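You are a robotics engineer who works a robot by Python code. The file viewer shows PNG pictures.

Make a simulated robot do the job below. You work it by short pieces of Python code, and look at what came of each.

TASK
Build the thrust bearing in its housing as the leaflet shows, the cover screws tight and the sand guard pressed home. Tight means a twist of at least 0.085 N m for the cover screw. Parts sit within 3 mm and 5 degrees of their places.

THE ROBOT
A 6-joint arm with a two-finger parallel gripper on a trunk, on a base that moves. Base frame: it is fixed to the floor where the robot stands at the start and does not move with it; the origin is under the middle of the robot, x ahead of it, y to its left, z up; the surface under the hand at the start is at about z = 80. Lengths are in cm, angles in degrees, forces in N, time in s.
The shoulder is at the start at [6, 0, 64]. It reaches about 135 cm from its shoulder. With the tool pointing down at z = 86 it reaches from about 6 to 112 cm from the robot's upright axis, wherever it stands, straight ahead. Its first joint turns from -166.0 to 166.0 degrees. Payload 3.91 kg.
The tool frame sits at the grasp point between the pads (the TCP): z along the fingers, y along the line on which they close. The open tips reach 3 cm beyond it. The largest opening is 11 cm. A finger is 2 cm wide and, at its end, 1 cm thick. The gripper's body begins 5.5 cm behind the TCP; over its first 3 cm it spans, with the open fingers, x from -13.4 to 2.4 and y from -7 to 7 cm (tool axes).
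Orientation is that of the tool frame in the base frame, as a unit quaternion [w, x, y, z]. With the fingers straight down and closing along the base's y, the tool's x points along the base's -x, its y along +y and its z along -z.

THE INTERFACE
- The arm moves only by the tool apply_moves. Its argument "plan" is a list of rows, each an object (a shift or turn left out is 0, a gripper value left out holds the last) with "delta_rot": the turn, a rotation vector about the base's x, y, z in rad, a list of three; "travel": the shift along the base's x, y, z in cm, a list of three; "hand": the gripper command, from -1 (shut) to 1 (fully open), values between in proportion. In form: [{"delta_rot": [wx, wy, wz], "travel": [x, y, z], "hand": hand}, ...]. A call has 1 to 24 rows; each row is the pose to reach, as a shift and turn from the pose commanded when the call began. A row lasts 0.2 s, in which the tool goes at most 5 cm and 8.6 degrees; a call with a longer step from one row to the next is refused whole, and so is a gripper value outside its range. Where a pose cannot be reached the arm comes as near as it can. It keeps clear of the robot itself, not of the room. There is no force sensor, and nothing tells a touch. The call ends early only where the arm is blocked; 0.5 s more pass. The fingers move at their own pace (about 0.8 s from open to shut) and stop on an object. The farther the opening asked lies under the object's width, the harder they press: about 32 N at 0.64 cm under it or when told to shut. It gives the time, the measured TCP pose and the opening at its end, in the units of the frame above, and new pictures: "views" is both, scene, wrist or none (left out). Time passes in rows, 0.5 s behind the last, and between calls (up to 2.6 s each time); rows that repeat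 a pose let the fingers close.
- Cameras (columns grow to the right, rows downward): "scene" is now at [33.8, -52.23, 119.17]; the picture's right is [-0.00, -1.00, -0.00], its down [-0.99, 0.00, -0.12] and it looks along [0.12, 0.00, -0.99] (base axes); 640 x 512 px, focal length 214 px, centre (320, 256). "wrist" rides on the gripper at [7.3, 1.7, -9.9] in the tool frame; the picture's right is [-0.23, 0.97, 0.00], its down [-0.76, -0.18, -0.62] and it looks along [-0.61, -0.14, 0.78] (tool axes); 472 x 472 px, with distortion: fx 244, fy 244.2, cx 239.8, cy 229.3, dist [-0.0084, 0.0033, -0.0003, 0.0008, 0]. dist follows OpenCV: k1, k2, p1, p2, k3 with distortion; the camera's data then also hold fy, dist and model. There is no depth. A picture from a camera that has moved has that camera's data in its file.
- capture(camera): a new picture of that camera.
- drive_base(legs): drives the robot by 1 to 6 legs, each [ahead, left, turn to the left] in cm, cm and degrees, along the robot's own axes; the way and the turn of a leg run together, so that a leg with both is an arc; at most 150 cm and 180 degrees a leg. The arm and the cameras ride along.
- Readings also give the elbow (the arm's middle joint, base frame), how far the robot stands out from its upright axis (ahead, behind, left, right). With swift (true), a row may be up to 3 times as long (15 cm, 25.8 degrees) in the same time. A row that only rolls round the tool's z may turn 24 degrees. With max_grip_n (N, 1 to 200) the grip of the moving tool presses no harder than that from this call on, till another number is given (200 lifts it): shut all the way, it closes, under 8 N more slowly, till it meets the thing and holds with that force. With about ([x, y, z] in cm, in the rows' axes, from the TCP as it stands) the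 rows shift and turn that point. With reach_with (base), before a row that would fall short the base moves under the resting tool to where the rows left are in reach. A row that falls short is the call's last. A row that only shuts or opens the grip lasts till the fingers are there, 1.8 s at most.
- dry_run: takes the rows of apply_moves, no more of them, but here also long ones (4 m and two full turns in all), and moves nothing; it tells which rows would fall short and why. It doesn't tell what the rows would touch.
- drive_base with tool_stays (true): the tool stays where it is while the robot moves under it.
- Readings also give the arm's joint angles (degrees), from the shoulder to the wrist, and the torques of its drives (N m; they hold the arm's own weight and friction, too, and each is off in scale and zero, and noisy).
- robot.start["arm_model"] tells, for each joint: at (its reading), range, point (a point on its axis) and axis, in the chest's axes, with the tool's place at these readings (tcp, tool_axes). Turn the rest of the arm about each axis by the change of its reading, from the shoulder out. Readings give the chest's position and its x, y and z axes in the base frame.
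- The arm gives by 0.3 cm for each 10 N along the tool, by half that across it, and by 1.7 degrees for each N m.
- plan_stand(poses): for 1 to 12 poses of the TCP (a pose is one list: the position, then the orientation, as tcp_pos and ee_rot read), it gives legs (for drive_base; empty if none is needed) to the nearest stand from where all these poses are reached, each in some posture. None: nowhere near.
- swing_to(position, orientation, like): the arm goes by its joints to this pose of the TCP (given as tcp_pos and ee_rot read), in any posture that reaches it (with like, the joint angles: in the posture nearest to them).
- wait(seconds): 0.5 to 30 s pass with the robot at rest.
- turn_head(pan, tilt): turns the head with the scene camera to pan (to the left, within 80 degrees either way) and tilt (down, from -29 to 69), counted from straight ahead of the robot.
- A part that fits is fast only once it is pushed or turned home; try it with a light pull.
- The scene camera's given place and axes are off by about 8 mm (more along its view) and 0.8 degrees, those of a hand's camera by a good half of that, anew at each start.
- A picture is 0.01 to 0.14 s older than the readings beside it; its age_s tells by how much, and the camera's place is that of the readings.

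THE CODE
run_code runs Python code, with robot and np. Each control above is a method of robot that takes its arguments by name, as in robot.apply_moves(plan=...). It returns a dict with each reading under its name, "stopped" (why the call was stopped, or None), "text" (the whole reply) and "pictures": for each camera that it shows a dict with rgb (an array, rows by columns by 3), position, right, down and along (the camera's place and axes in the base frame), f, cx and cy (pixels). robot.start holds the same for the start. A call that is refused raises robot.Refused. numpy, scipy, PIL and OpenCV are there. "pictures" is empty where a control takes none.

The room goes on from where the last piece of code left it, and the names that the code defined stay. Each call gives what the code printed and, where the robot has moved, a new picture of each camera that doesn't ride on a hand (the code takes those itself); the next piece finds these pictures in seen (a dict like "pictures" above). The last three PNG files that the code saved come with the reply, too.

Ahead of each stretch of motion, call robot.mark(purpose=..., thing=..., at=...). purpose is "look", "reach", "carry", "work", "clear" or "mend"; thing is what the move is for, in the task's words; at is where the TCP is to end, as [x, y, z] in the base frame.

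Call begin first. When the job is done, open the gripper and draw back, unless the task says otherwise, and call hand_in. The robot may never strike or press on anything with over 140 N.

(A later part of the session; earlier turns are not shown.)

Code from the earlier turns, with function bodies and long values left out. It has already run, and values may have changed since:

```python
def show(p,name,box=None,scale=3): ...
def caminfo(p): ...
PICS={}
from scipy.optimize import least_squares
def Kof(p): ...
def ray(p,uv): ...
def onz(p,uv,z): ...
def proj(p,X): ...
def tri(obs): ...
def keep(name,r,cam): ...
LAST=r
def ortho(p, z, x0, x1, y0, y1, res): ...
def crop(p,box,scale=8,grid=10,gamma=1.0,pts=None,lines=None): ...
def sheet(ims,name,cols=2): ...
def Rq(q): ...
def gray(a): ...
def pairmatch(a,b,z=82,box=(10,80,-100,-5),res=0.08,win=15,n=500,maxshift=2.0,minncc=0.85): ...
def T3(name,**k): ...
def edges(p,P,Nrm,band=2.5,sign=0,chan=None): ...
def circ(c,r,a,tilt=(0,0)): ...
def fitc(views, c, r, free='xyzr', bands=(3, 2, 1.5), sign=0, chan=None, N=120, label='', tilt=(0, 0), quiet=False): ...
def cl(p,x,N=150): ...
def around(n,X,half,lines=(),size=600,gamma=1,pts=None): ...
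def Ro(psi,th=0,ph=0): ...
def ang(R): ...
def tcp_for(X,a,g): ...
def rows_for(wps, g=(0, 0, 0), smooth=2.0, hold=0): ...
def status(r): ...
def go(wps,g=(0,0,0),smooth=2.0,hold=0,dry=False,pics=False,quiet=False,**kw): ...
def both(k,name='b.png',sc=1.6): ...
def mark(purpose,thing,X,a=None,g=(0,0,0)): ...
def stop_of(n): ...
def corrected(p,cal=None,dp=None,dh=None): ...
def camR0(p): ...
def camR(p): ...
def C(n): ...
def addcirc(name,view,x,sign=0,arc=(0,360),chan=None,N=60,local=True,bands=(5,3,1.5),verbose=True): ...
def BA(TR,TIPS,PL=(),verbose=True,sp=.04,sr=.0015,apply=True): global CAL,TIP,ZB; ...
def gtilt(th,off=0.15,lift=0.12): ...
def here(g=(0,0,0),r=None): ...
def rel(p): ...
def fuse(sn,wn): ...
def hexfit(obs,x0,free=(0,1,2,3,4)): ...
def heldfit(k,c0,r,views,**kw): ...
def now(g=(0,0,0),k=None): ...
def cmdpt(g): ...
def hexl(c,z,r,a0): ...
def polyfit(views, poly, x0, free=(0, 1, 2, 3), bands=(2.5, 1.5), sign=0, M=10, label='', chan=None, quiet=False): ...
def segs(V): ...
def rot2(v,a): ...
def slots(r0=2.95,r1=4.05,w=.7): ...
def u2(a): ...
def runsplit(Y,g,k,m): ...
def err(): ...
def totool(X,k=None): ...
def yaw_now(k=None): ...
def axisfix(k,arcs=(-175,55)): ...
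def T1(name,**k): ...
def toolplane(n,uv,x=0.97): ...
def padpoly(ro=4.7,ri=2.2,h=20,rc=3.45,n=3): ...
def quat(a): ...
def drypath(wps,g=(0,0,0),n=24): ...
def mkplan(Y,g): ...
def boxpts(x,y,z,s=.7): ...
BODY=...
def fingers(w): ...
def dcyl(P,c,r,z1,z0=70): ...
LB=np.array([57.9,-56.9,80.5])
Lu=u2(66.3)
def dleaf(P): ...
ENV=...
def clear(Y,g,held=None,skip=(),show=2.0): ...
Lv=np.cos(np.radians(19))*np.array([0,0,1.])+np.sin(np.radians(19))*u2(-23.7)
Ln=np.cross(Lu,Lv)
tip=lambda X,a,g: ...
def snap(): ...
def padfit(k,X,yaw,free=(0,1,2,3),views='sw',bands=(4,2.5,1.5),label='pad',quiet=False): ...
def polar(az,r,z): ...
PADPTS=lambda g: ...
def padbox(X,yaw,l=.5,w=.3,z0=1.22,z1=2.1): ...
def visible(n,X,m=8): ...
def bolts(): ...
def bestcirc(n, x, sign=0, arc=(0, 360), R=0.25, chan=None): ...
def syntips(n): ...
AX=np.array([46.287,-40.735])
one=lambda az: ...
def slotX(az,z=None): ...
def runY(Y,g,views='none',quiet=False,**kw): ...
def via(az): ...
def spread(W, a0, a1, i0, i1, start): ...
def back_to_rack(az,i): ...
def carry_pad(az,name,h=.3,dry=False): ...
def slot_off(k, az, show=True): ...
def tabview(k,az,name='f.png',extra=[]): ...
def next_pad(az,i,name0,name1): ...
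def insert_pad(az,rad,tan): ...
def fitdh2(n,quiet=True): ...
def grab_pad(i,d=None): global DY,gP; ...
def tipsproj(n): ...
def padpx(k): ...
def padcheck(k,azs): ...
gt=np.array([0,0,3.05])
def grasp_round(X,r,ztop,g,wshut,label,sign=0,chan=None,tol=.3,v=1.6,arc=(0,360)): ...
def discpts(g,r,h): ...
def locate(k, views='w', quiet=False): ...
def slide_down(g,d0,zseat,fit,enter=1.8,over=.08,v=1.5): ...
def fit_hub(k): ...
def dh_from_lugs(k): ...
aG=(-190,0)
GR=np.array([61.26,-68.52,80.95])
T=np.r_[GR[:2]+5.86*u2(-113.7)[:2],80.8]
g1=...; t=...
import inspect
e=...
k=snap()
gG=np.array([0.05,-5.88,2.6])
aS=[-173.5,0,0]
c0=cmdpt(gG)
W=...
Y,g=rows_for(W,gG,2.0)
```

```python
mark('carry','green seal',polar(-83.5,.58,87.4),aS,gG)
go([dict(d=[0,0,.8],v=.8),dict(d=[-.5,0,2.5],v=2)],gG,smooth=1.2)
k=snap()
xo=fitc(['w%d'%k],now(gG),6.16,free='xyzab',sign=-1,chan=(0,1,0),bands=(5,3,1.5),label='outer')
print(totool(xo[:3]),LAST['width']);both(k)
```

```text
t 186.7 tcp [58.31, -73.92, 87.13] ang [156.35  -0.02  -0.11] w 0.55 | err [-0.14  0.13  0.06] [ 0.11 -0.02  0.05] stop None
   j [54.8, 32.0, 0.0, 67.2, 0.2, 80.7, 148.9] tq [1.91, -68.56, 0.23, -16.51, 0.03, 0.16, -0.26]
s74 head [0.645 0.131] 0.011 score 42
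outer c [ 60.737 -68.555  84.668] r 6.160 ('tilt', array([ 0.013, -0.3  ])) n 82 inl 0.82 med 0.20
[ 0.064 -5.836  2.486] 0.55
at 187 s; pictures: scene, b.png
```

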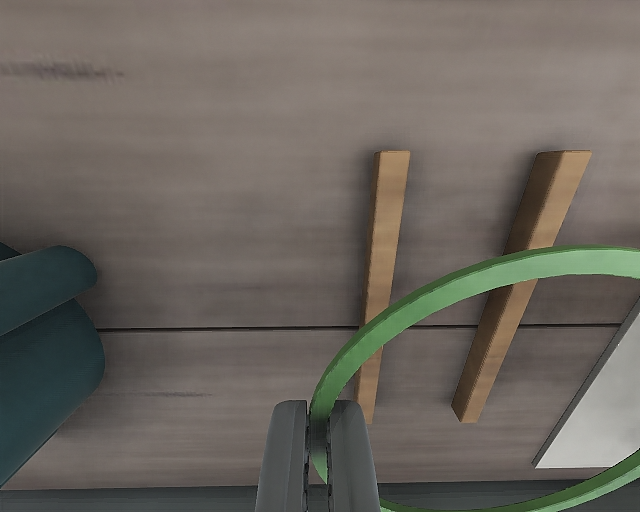

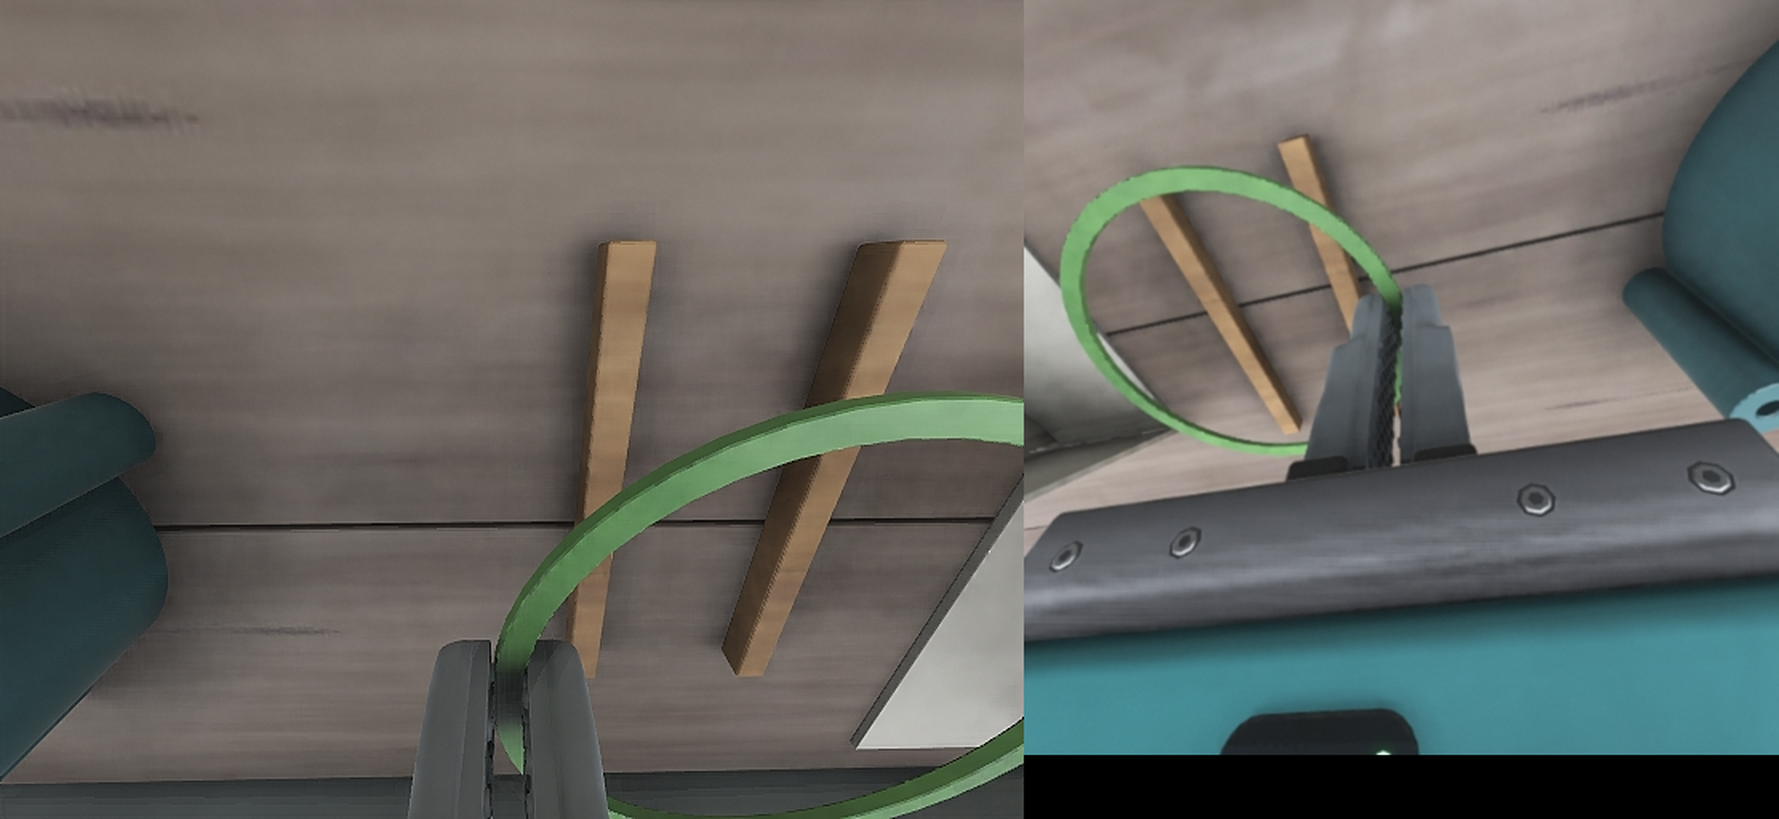

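```python
EE=np.array([-.12,.15,.05])
c0=cmdpt(gG)
W=[dict(p=c0+[-5,0.5,9],a=[-198,0]),dict(p=np.r_[AX+[2.5,-16],97.6],a=[-184,0]),dict(p=np.r_[AX+[0.2,-1.0],97.6],a=aS),dict(p=polar(-83.5,.58,96.0)-EE,v=2.5),dict(p=polar(-83.5,.58,90.6)-EE,v=2.5)]
Y,g=rows_for(W,gG,2.0)
clear(Y,g,held=discpts(gG+[0,0,.3],6.16,.3),show=4)
runY(Y,g);k=snap()
xo=fitc(['w%d'%k],now(gG),6.16,free='xyz',sign=-1,chan=(0,1,0),bands=(5,3,1.5),label='outer')
print(totool(xo[:3]),LAST['width'],now(gG)[:2]-AX);print(locate(k));both(k)
```

```text
14 rows; near: {('palm', 'shaft'): (3.5, 13), ('head', 'shaft'): (3.68, 13), ('fing', 'stack'): (1.0, 13), ('held', 'shaft'): (2.07, 9), ('held', 'leaflet'): (3.61, 14), ('held', 'stack'): (0.96, 13)}
t 189.9 tcp [46.94, -47.11, 93.21] ang [-173.46   -0.11   -0.01] w 0.55 | err [-0.15  0.2   0.06] [-0.01  0.11  0.04] stop None
   j [49.1, 3.3, 0.0, 101.3, -0.1, 75.4, 124.4] tq [1.62, -34.01, 0.14, -16.96, 0.09, -0.05, -0.18]
s75 head [ 0.578 -0.014] 0.009 score 45
outer c [ 46.39  -41.465  90.921] r 6.160  n 93 inl 0.70 med 0.31
[ 0.112 -5.673  2.337] 0.55 [ 0.018 -0.532]
w75 lug 0 [0.026 0.   ] 0.70
[0.026 0.   ]
at 190 s; pictures: scene, b.png
```

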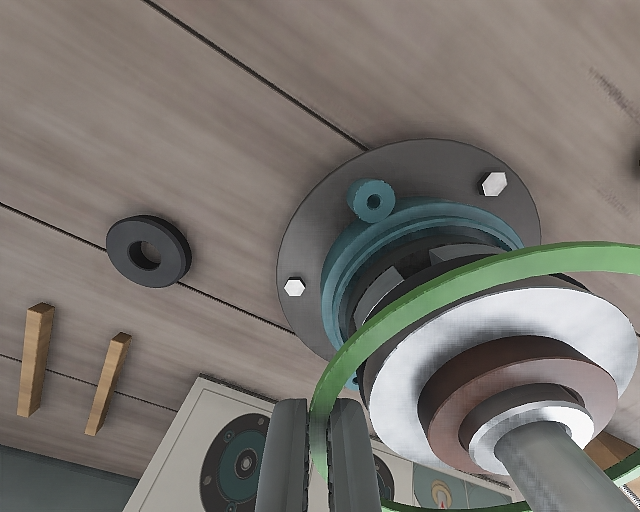

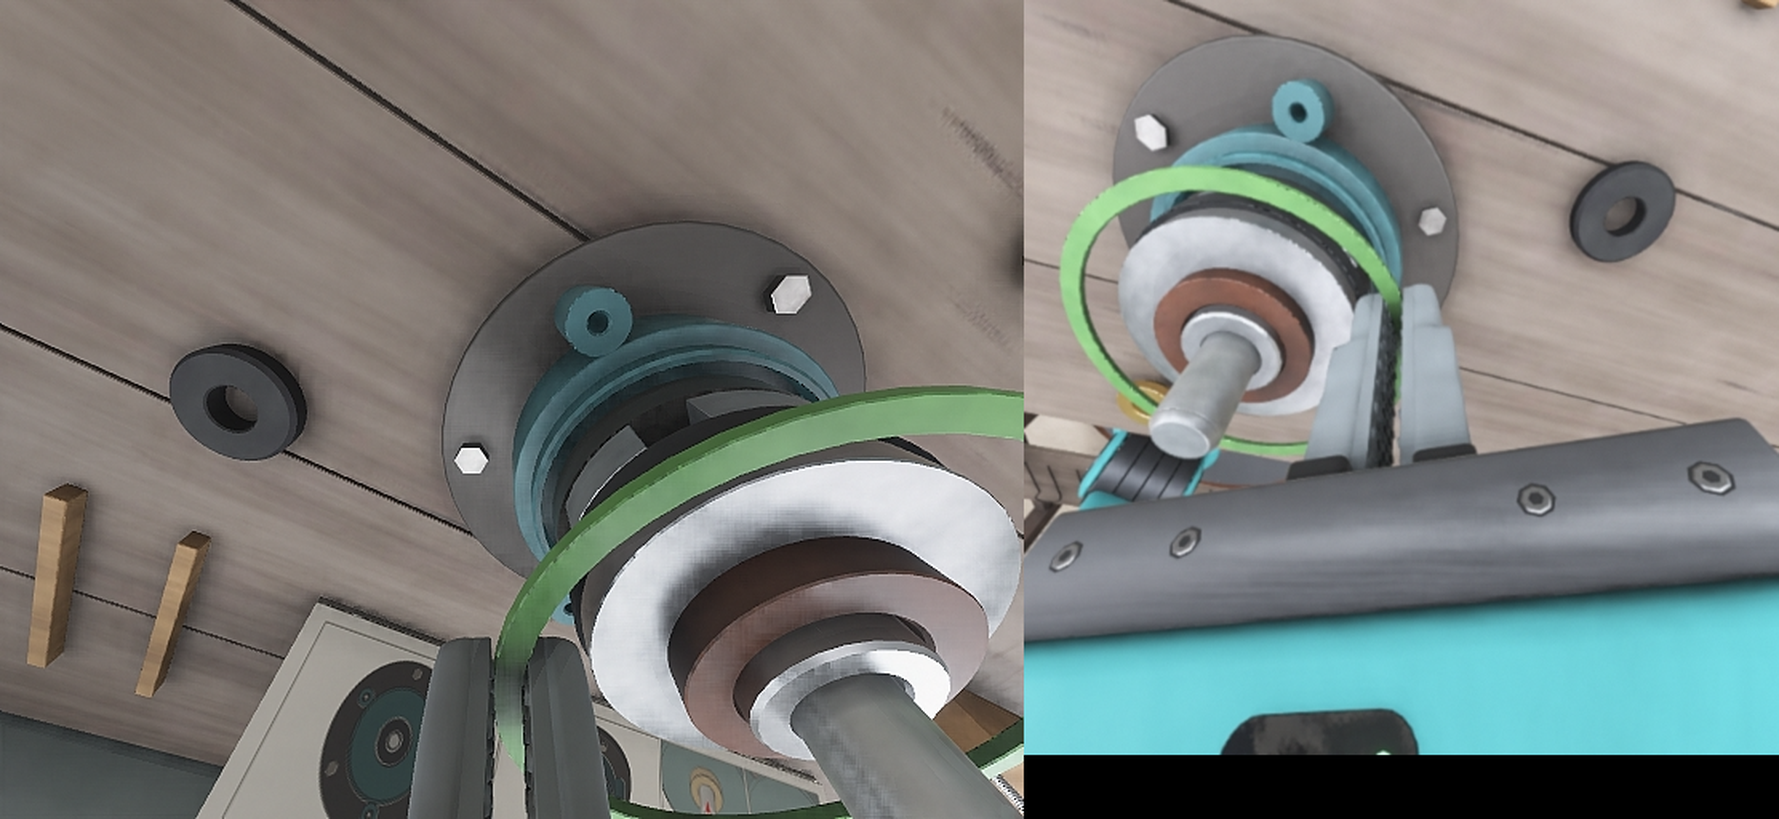

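```python
ch=(-.3,1,-.7)
for kk in (73,74,75):
    a=fitc(['w%d'%kk],now(gG,kk),6.16,free='xyzab',sign=-1,chan=ch,bands=(4,2.5,1.5),label='outer')
    b=fitc(['w%d'%kk],now(gG,kk),5.56,free='xyzab',sign=1,chan=ch,bands=(4,2.5,1.5),label='inner')
    print(totool(a[:3],kk),totool(b[:3],kk))
k=75
sheet([around('w75',now(gG),8,lines=[np.r_[now(gG),6.16],np.r_[now(gG),5.56],np.r_[AX,89.52,4.6],np.r_[AX,88.5,4.8]],size=900),around('s75',now(gG)+[0,-3,0],6,lines=[np.r_[now(gG),6.16],np.r_[now(gG),5.56],np.r_[AX,89.52,4.6],np.r_[AX,88.5,4.8]],size=900)],'a.png')
```

```text
outer c [ 61.349 -68.623  81.356] r 6.160 ('tilt', array([ 0.372, -0.317])) n 92 inl 0.96 med 0.09
inner c [ 61.356 -68.576  81.315] r 5.560 ('tilt', array([ 0.255, -0.847])) n 91 inl 0.89 med 0.19
[ 0.091 -5.804  2.492] [ 0.079 -5.85   2.533]
outer c [ 60.752 -68.601  84.652] r 6.160 ('tilt', array([ 0.39 , -0.283])) n 92 inl 0.95 med 0.13
inner c [ 60.734 -68.596  84.632] r 5.560 ('tilt', array([-1.326,  0.517])) n 94 inl 0.78 med 0.24
[ 0.096 -5.8    2.502] [ 0.078 -5.797  2.522]
outer c [ 46.373 -41.332  90.716] r 6.160 ('tilt', array([0.717, 0.436])) n 84 inl 0.90 med 0.18
inner c [ 46.335 -41.292  90.668] r 5.560 ('tilt', array([ 0.17 , -1.086])) n 86 inl 0.85 med 0.23
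[ 0.111 -5.808  2.542] [ 0.077 -5.852  2.591]
at 190 s; pictures: a.png
```

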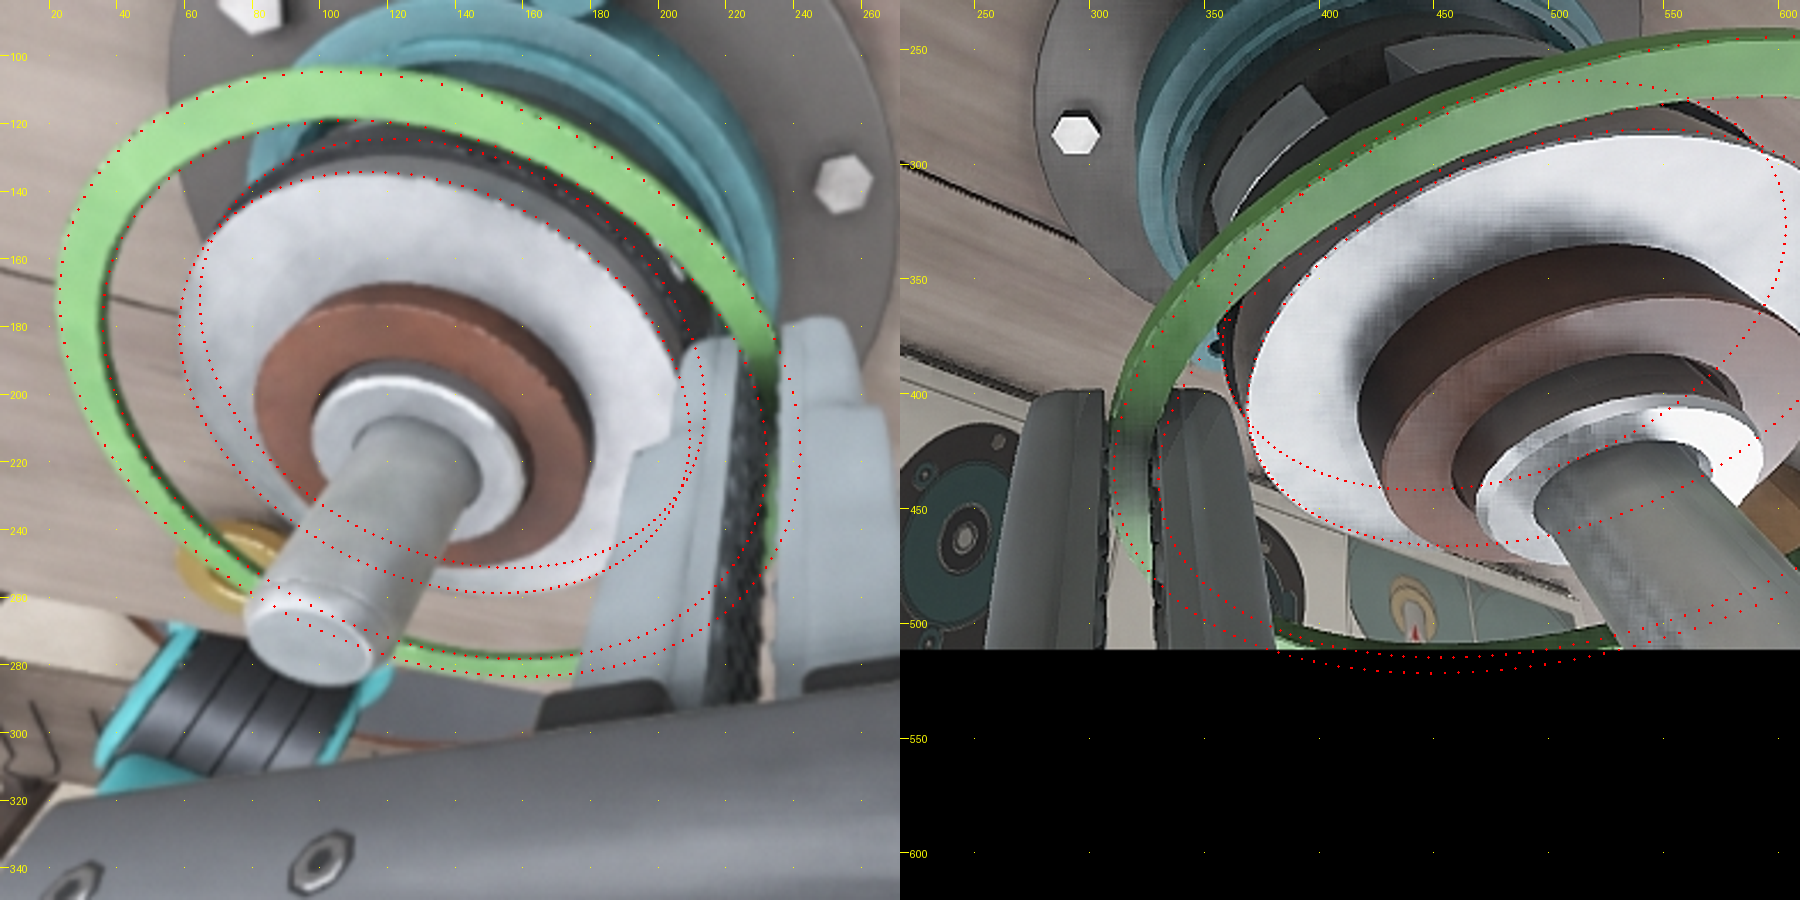

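```python
go([dict(d=[0,0,-3.2],v=1.2)],gG,smooth=1.2);k=snap()
a=fitc(['w%d'%k],now(gG),6.16,free='xyzab',sign=-1,chan=ch,bands=(4,2.5,1.5),label='outer');print(totool(a[:3]),a[:2]-AX, now()[:2]-AX)
both(k)
```

```text
t 191.1 tcp [47.0, -47.22, 89.89] ang [-173.46   -0.11   -0.12] w 0.55 | err [-0.09  0.09 -0.06] [0.11 0.12 0.04] stop None
   j [49.1, 4.0, 0.0, 104.0, -0.1, 72.1, 124.4] tq [1.45, -34.59, 0.21, -16.67, 0.11, -0.12, -0.31]
s76 head [ 0.855 -0.039] -0.028 score 44
outer c [ 46.369 -41.195  86.95 ] r 6.160 ('tilt', array([ 2.512, -1.421])) n 54 inl 0.85 med 0.12
[ 0.09 -5.98  2.98] [ 0.082 -0.46 ] [ 0.677 -6.414]
at 191 s; pictures: scene, b.png
```

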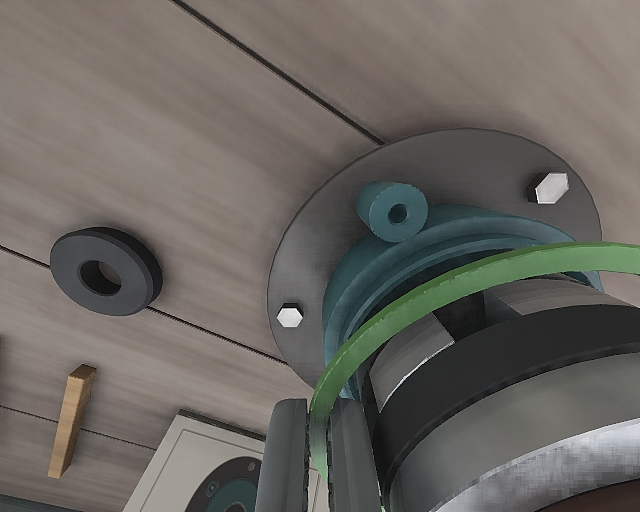

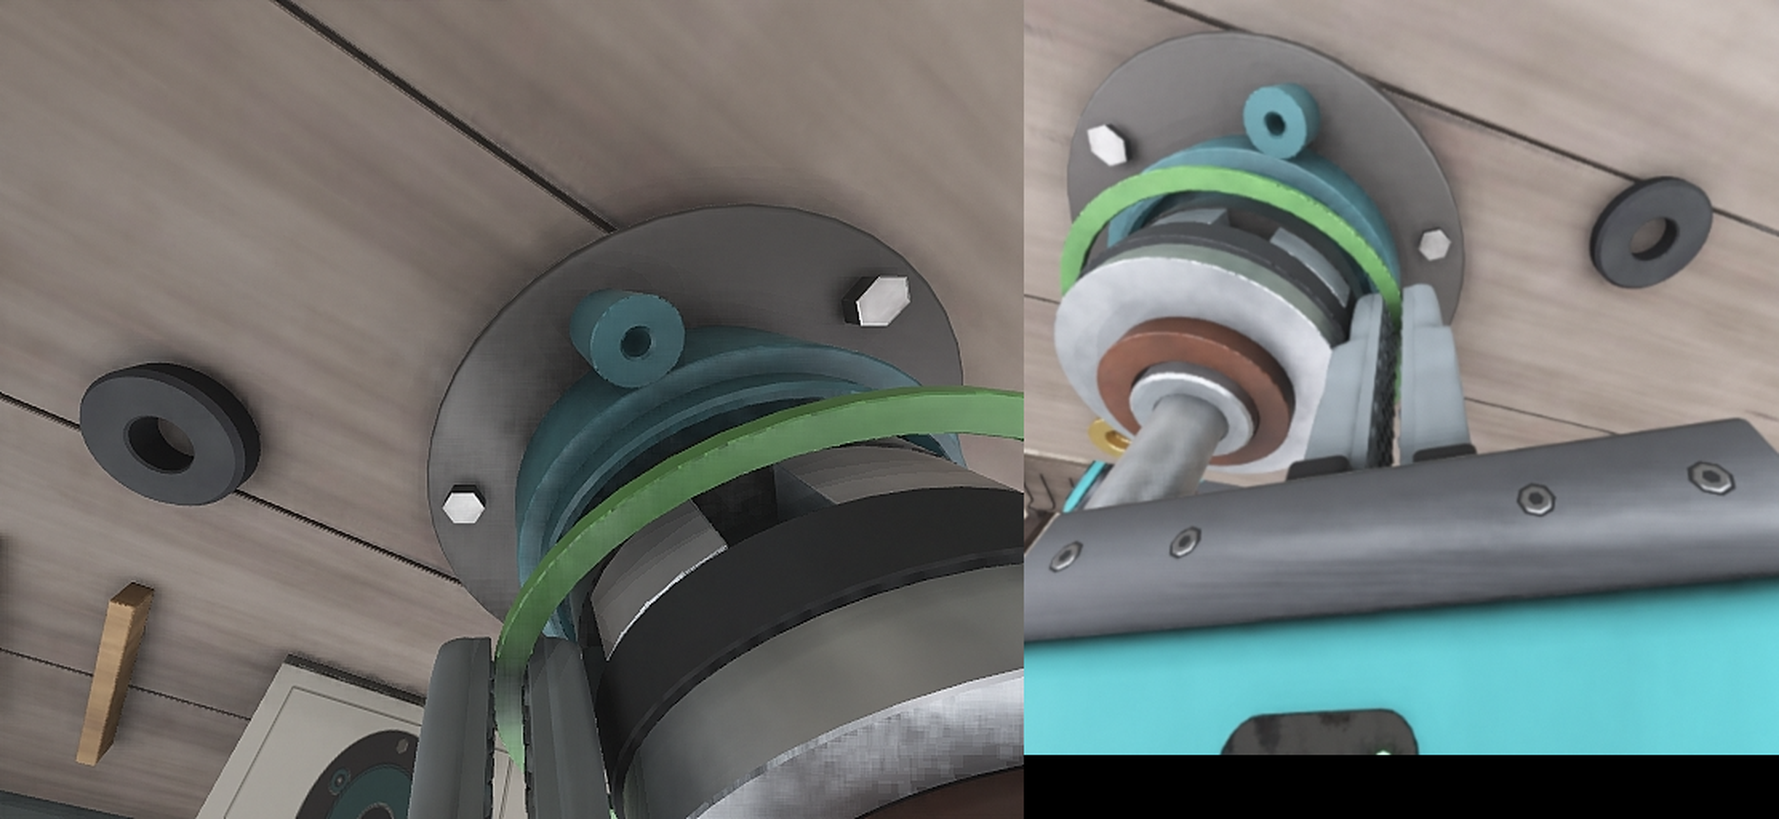

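```python
go([dict(d=np.array([0,0,.2])+.05*u2(-83.5),w=0.95,n=1),dict(n=2)],gG,smooth=.01);k=snap()
both(k)
```

```text
t 192.0 tcp [46.95, -47.29, 90.16] ang [-173.46   -0.22   -0.13] w 0.88 | err [-0.14  0.07  0.01] [0.1  0.24 0.04] stop None
   j [49.1, 4.0, 0.0, 103.7, -0.1, 72.4, 124.4] tq [1.76, -34.18, -0.03, -17.21, -0.02, 0.02, -0.24]
s77 head [ 0.485 -0.007] 0.028 score 51
at 192 s; pictures: scene, b.png
```

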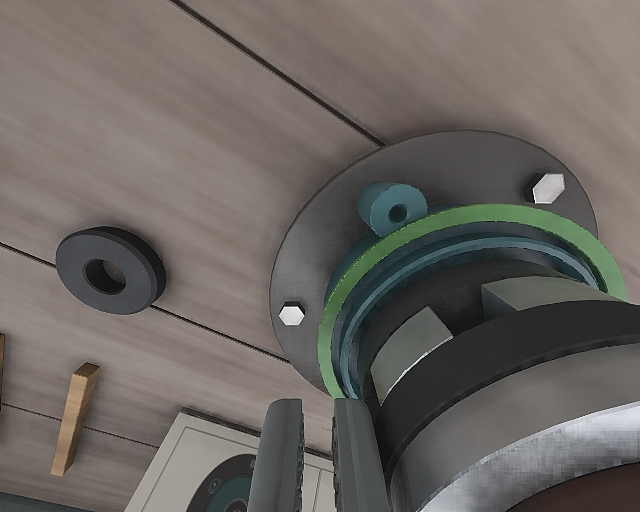

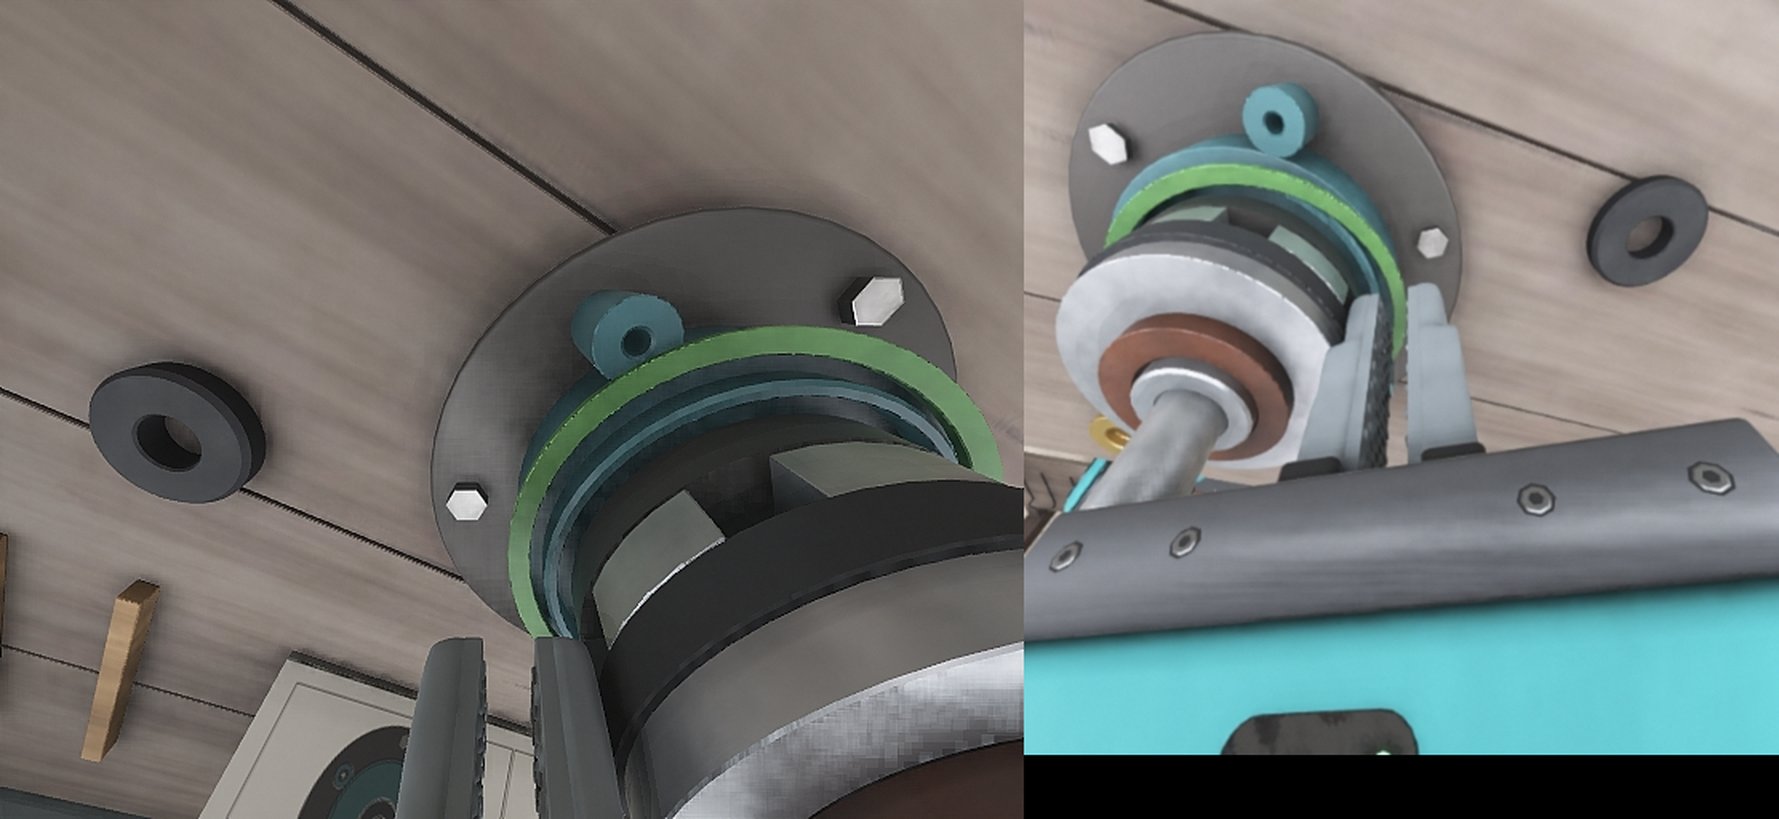

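```python
k=snap()
both(k)
for n in ('w%d'%k,'s%d'%k): print(n,PICS[n].get('age_s'))
for z0 in (84.7,):
    a=fitc([('w%d'%k,-70,70),('s%d'%k,-260,-95)],[AX[0]-.3,AX[1]-.4,z0],6.16,free='xyzab',sign=-1,chan=ch,bands=(8,5,2.5,1.5),label='outer');print(a[:2]-AX)
sheet([around('w%d'%k,np.r_[AX,85],8,lines=[a,np.r_[AX,84.7,5.5],np.r_[AX,83.9,6.13]],size=900),around('s%d'%k,np.r_[AX+[-2,-1],85],8,lines=[a,np.r_[AX,84.7,5.5],np.r_[AX,83.9,6.13]],size=900)],'a.png')
```

```text
s78 head [ 0.486 -0.009] 0.029 score 51
w78 0.039
s78 0.036
outer c [ 45.928 -40.992  84.438] r 6.160 ('tilt', array([ 6.726, -3.16 ])) n 85 inl 0.82 med 0.21
[-0.359 -0.257]
at 192 s; pictures: b.png, a.png
```

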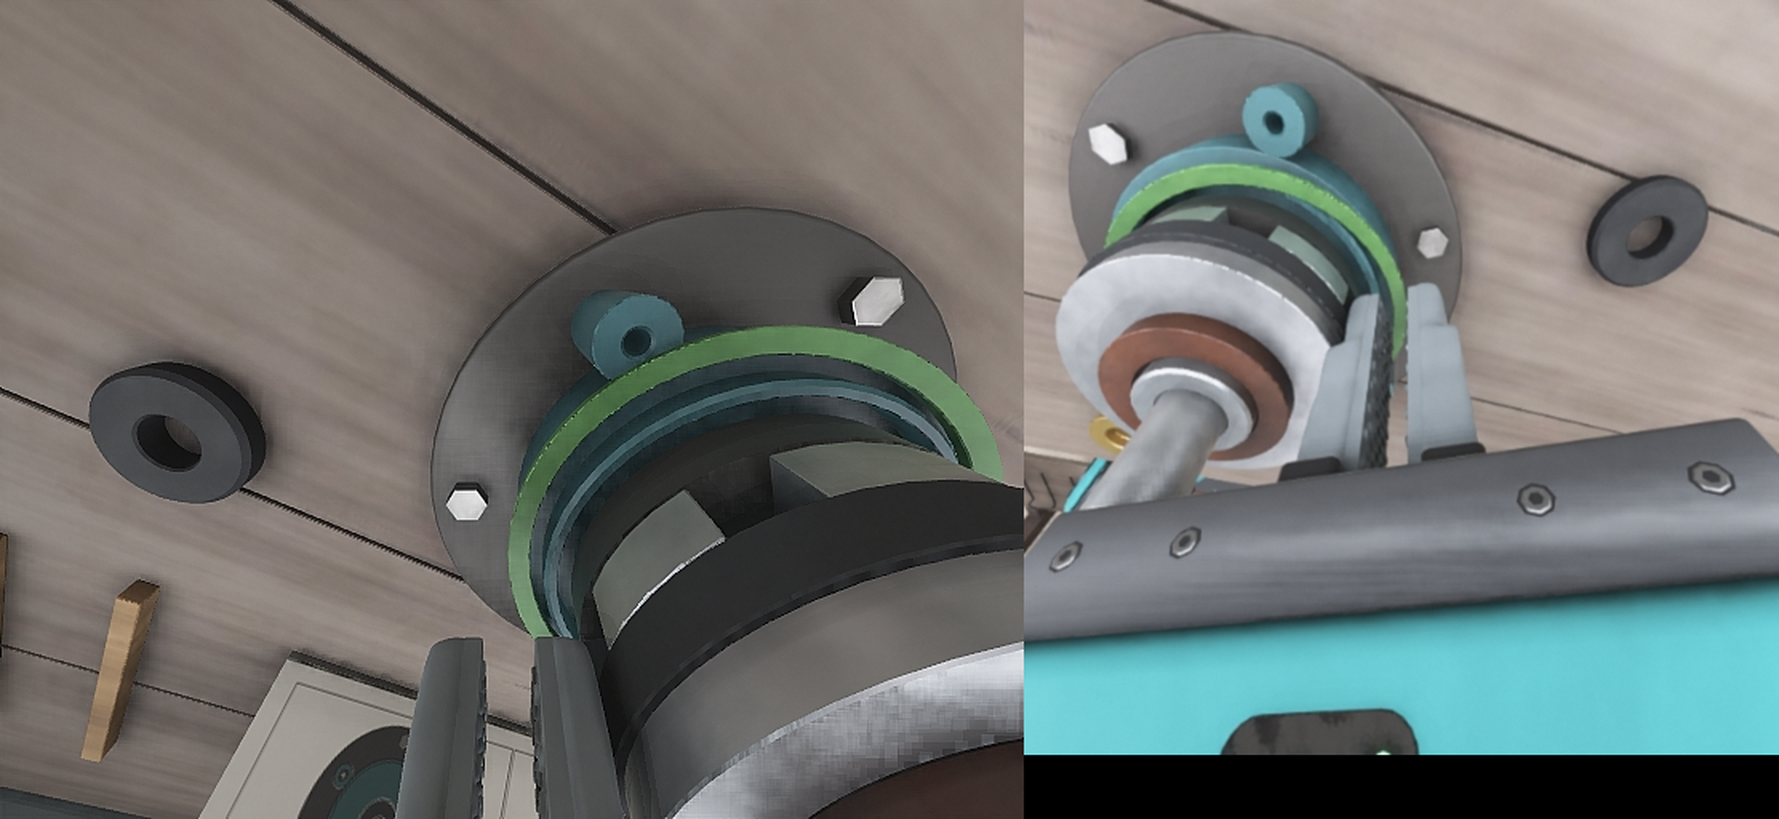

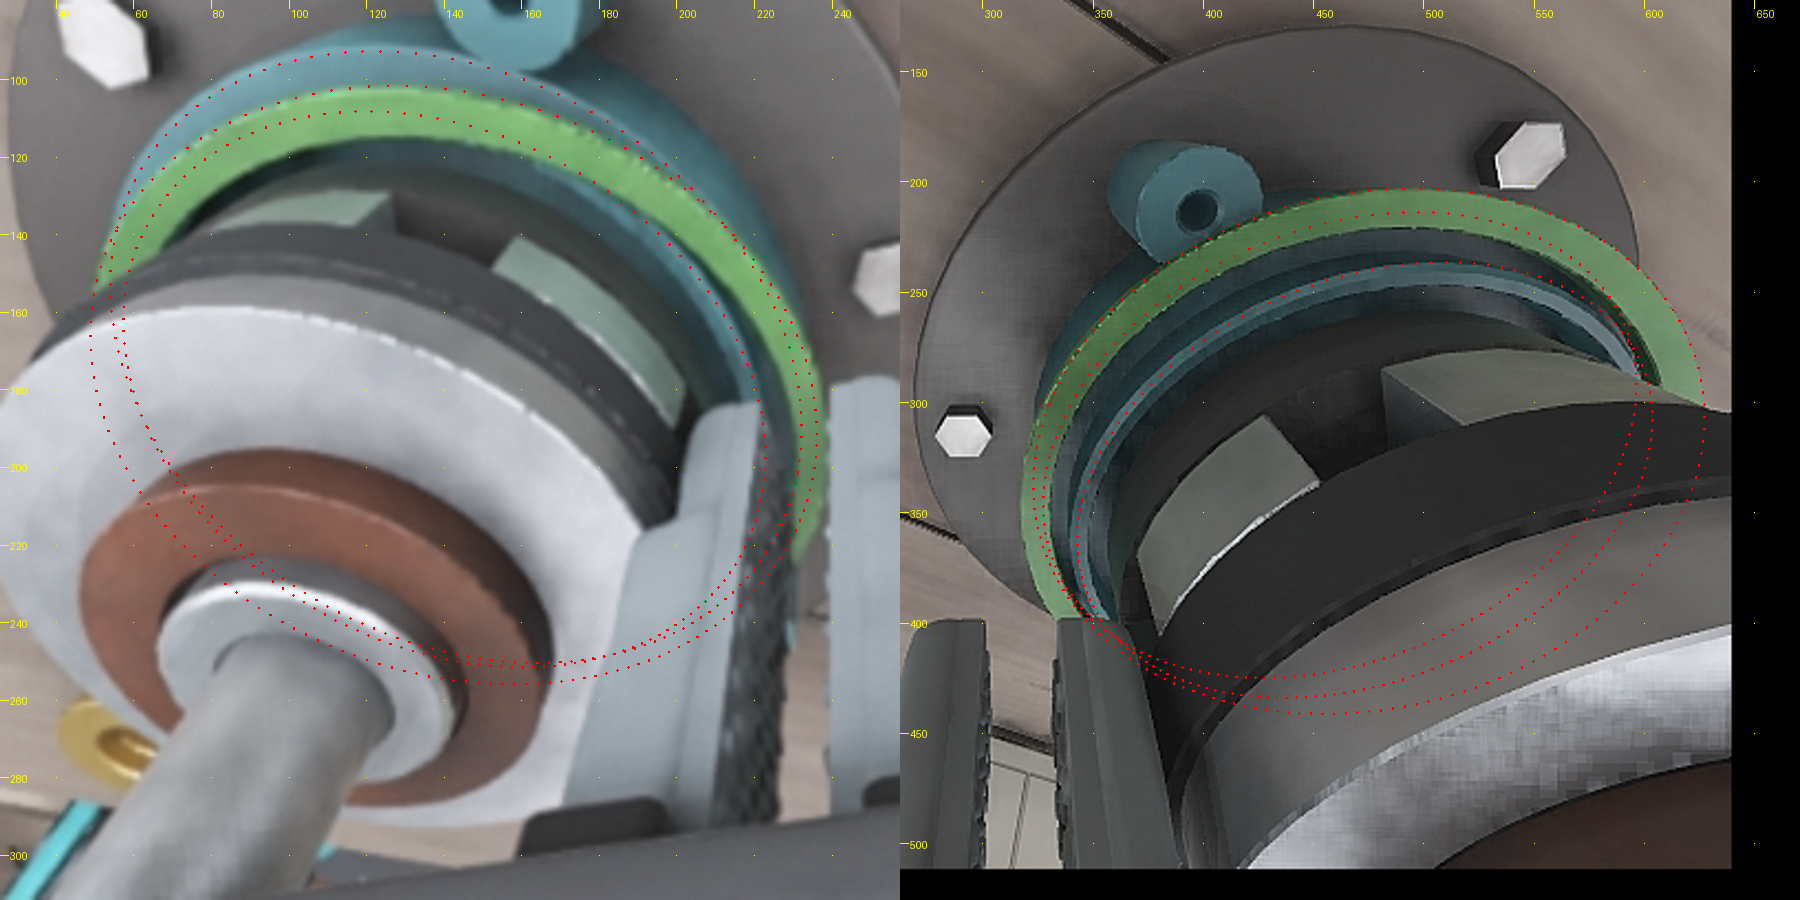

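```python
def sealfit(k,x0,arcs={'w':(-80,70),'s':(-250,-90)},bands=(9,6,3,1.5),ch=(-.3,1,-.7)):
    x=np.array(x0,float)
    for band in bands:
        E=[]
        for v,(a0,a1) in arcs.items():
            p=C('%s%d'%(v,k));aa=np.radians(np.linspace(a0,a1,60))
            for r,sg in((6.16,-1),(5.56,1)):
                P,Nn=circ(x[:3],r,aa,x[3:]);uv,n,ok,b=edges(p,P,Nn,band,sg,ch);ok&=b>4;E.append((p,r,aa[ok],uv[ok],n[ok]))
        res=lambda y:np.concatenate([((proj(p,circ(y[:3],r,a,y[3:])[0])-uv)*n).sum(1) for p,r,a,uv,n in E])
        so=least_squares(res,x,loss='cauchy',f_scale=max(.4,band/3));x=so.x
    d=x[:2]-AX;t=x[3:]
    print('off',d,'ecc %.2f az %.0f'%(np.hypot(*d),np.degrees(np.arctan2(d[1],d[0]))),'z %.2f'%x[2],'tilt %.1f low side az %.0f'%(np.degrees(np.hypot(*t)),np.degrees(np.arctan2(-t[0],t[1]))),'n',len(so.fun),'inl %.2f'%np.mean(abs(so.fun)<.7))
    return x
xs=sealfit(k,[AX[0]-.4,AX[1]-.5,84.9,0,0])
L=[np.r_[xs[:3],r,xs[3:]] for r in(6.16,5.56)]
sheet([around('w%d'%k,np.r_[AX,85],8,lines=L,size=900),around('s%d'%k,np.r_[AX+[-2,-1],85],8,lines=L,size=900)],'a.png')
```

```text
off [-0.357 -0.361] ecc 0.51 az -135 z 84.62 tilt 6.7 low side az -121 n 202 inl 0.61
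at 192 s; pictures: a.png
```

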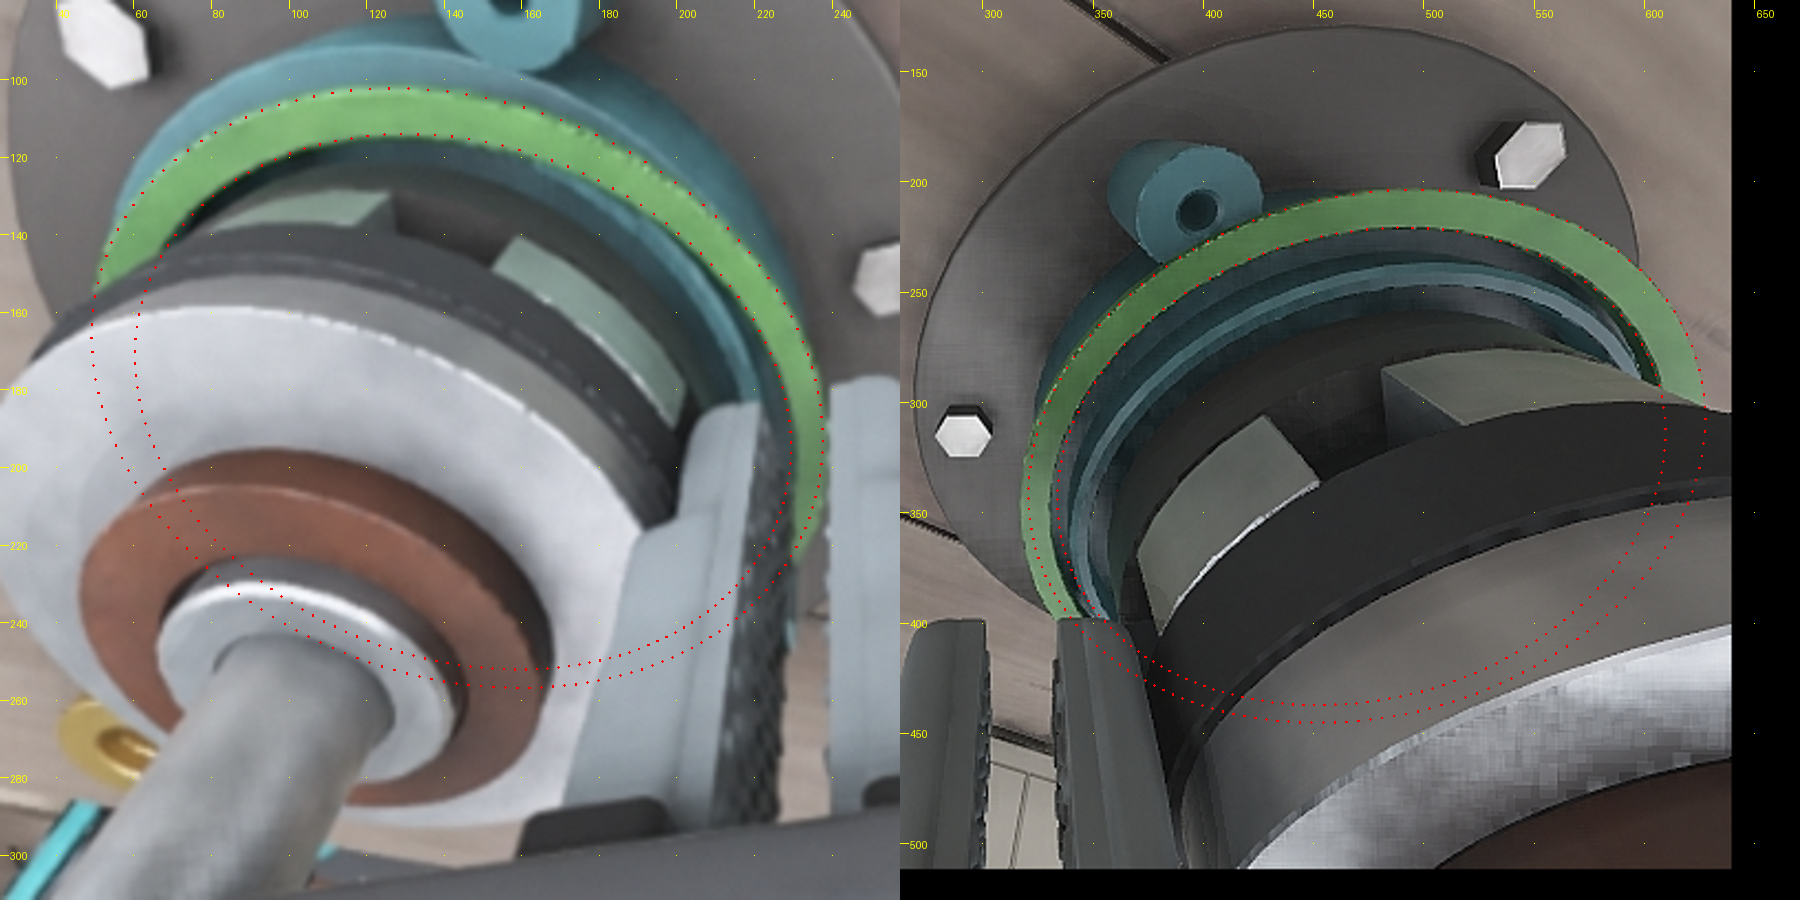

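```python
aN=-120;pN=[aN-90,0]
W=[dict(p=polar(-86,8.0,90.2)-EE,w=1.3,a=[-176,0],v=1.8),dict(p=polar(-105,9.9,89.3)-EE,a=[-195,0],w=3.2),dict(p=polar(aN,10.05,87.9)-EE,a=pN),dict(p=polar(aN,10.0,86.4)-EE,v=1.5)]
Y,g=rows_for(W,(0,0,0),1.3)
clear(Y,g,show=3);print(drypath(W))
for y in Y: print(np.round([np.hypot(*(y[:2]-AX)),np.degrees(np.arctan2(*(y[:2]-AX)[::-1])),y[2],y[3],y[6]],2))
```

```text
8 rows; near: {('palm', 'shaft'): (0.41, 1), ('palm', 'stack'): (0.97, 7), ('head', 'stack'): (1.12, 7), ('fing', 'housing'): (-0.75, 7), ('fing', 'stack'): (0.42, 8)}
every row is in reach
[   7.31  -84.15   90.15 -174.61    1.1 ]
[   8.39  -89.17   89.99 -179.35    1.63]
[   9.06  -96.58   89.66 -186.45    2.34]
[   9.77 -103.1    89.29 -193.61    3.  ]
[   9.98 -109.87   88.71 -200.77    3.2 ]
[  10.06 -116.6    88.   -207.55    3.2 ]
[  10.09 -118.98   86.9  -210.      3.2 ]
[  10.07 -118.98   86.35 -210.      3.2 ]
at 192 s; pictures: scene
```

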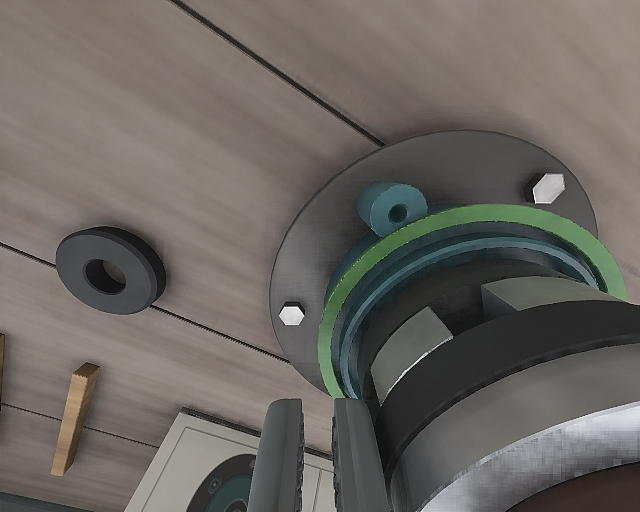

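```python
for kx,P in BODY.items(): print(kx,P.min(0),P.max(0),len(P))
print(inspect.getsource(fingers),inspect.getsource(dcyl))
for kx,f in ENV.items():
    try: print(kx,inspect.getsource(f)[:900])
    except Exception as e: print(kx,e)
c=C('s78');print('scene cam in tool',totool(c['position'],78))
```

```text
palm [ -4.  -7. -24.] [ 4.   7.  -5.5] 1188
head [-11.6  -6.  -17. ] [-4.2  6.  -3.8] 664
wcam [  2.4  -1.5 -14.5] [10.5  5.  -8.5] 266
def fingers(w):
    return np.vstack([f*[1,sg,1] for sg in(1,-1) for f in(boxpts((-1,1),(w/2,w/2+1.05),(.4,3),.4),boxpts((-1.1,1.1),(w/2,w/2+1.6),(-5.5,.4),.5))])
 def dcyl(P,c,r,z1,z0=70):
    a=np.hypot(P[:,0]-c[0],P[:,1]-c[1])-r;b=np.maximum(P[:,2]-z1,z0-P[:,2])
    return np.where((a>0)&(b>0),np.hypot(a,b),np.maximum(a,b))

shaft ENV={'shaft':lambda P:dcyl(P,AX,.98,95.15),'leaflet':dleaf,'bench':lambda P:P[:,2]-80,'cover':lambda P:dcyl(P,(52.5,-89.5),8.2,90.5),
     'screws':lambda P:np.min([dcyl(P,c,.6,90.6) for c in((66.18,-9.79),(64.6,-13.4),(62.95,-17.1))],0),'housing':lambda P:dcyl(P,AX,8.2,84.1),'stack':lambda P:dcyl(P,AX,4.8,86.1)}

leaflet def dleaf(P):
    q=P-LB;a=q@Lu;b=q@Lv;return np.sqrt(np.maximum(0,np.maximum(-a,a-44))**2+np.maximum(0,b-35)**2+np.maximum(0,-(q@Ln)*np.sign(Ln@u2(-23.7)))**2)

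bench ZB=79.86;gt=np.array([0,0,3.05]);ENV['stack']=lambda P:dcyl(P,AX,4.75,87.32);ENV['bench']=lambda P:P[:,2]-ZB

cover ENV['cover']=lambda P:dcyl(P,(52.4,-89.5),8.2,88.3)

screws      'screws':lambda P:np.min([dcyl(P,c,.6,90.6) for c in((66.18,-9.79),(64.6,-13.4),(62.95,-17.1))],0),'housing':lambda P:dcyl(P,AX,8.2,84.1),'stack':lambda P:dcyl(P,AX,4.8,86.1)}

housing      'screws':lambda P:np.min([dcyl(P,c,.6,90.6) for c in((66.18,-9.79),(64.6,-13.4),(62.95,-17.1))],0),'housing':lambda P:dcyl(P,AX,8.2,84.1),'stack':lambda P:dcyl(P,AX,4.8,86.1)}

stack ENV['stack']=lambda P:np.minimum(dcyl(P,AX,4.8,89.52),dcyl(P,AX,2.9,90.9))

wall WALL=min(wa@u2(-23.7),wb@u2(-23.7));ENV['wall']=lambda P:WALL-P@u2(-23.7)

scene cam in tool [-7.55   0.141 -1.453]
at 192 s; pictures: none, as the robot has not moved
```

```python
mark('work','green seal',polar(aN,8.8,86.4),pN)
runY(Y,g);k=snap()
T=now();print('r',np.hypot(*(T[:2]-AX)),'az',np.degrees(np.arctan2(*(T[:2]-AX)[::-1])),T[2]);print(locate(k))
xs=sealfit(k,xs,arcs={'w':(-120,20),'s':(-290,-130)},bands=(5,3,1.5))
both(k)
```

```text
t 194.2 tcp [41.32, -49.42, 86.37] ang [150.2   -0.25  -0.05] w 3.16 | err [-0.09  0.13  0.02] [0.17 0.19 0.2 ] stop None
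   j [54.5, 3.4, 0.0, 108.6, 0.1, 68.2, 155.3] tq [1.77, -33.27, 0.68, -15.22, 0.01, 0.24, -0.32]
s79 head [0.644 0.131] 0.03 score 45
r 10.055214097234241 az -119.52548798176785 86.35987603489185
[0. 0.]
off [-0.205 -0.478] ecc 0.52 az -113 z 84.92 tilt 9.9 low side az -150 n 72 inl 0.65
at 194 s; pictures: scene, b.png
```

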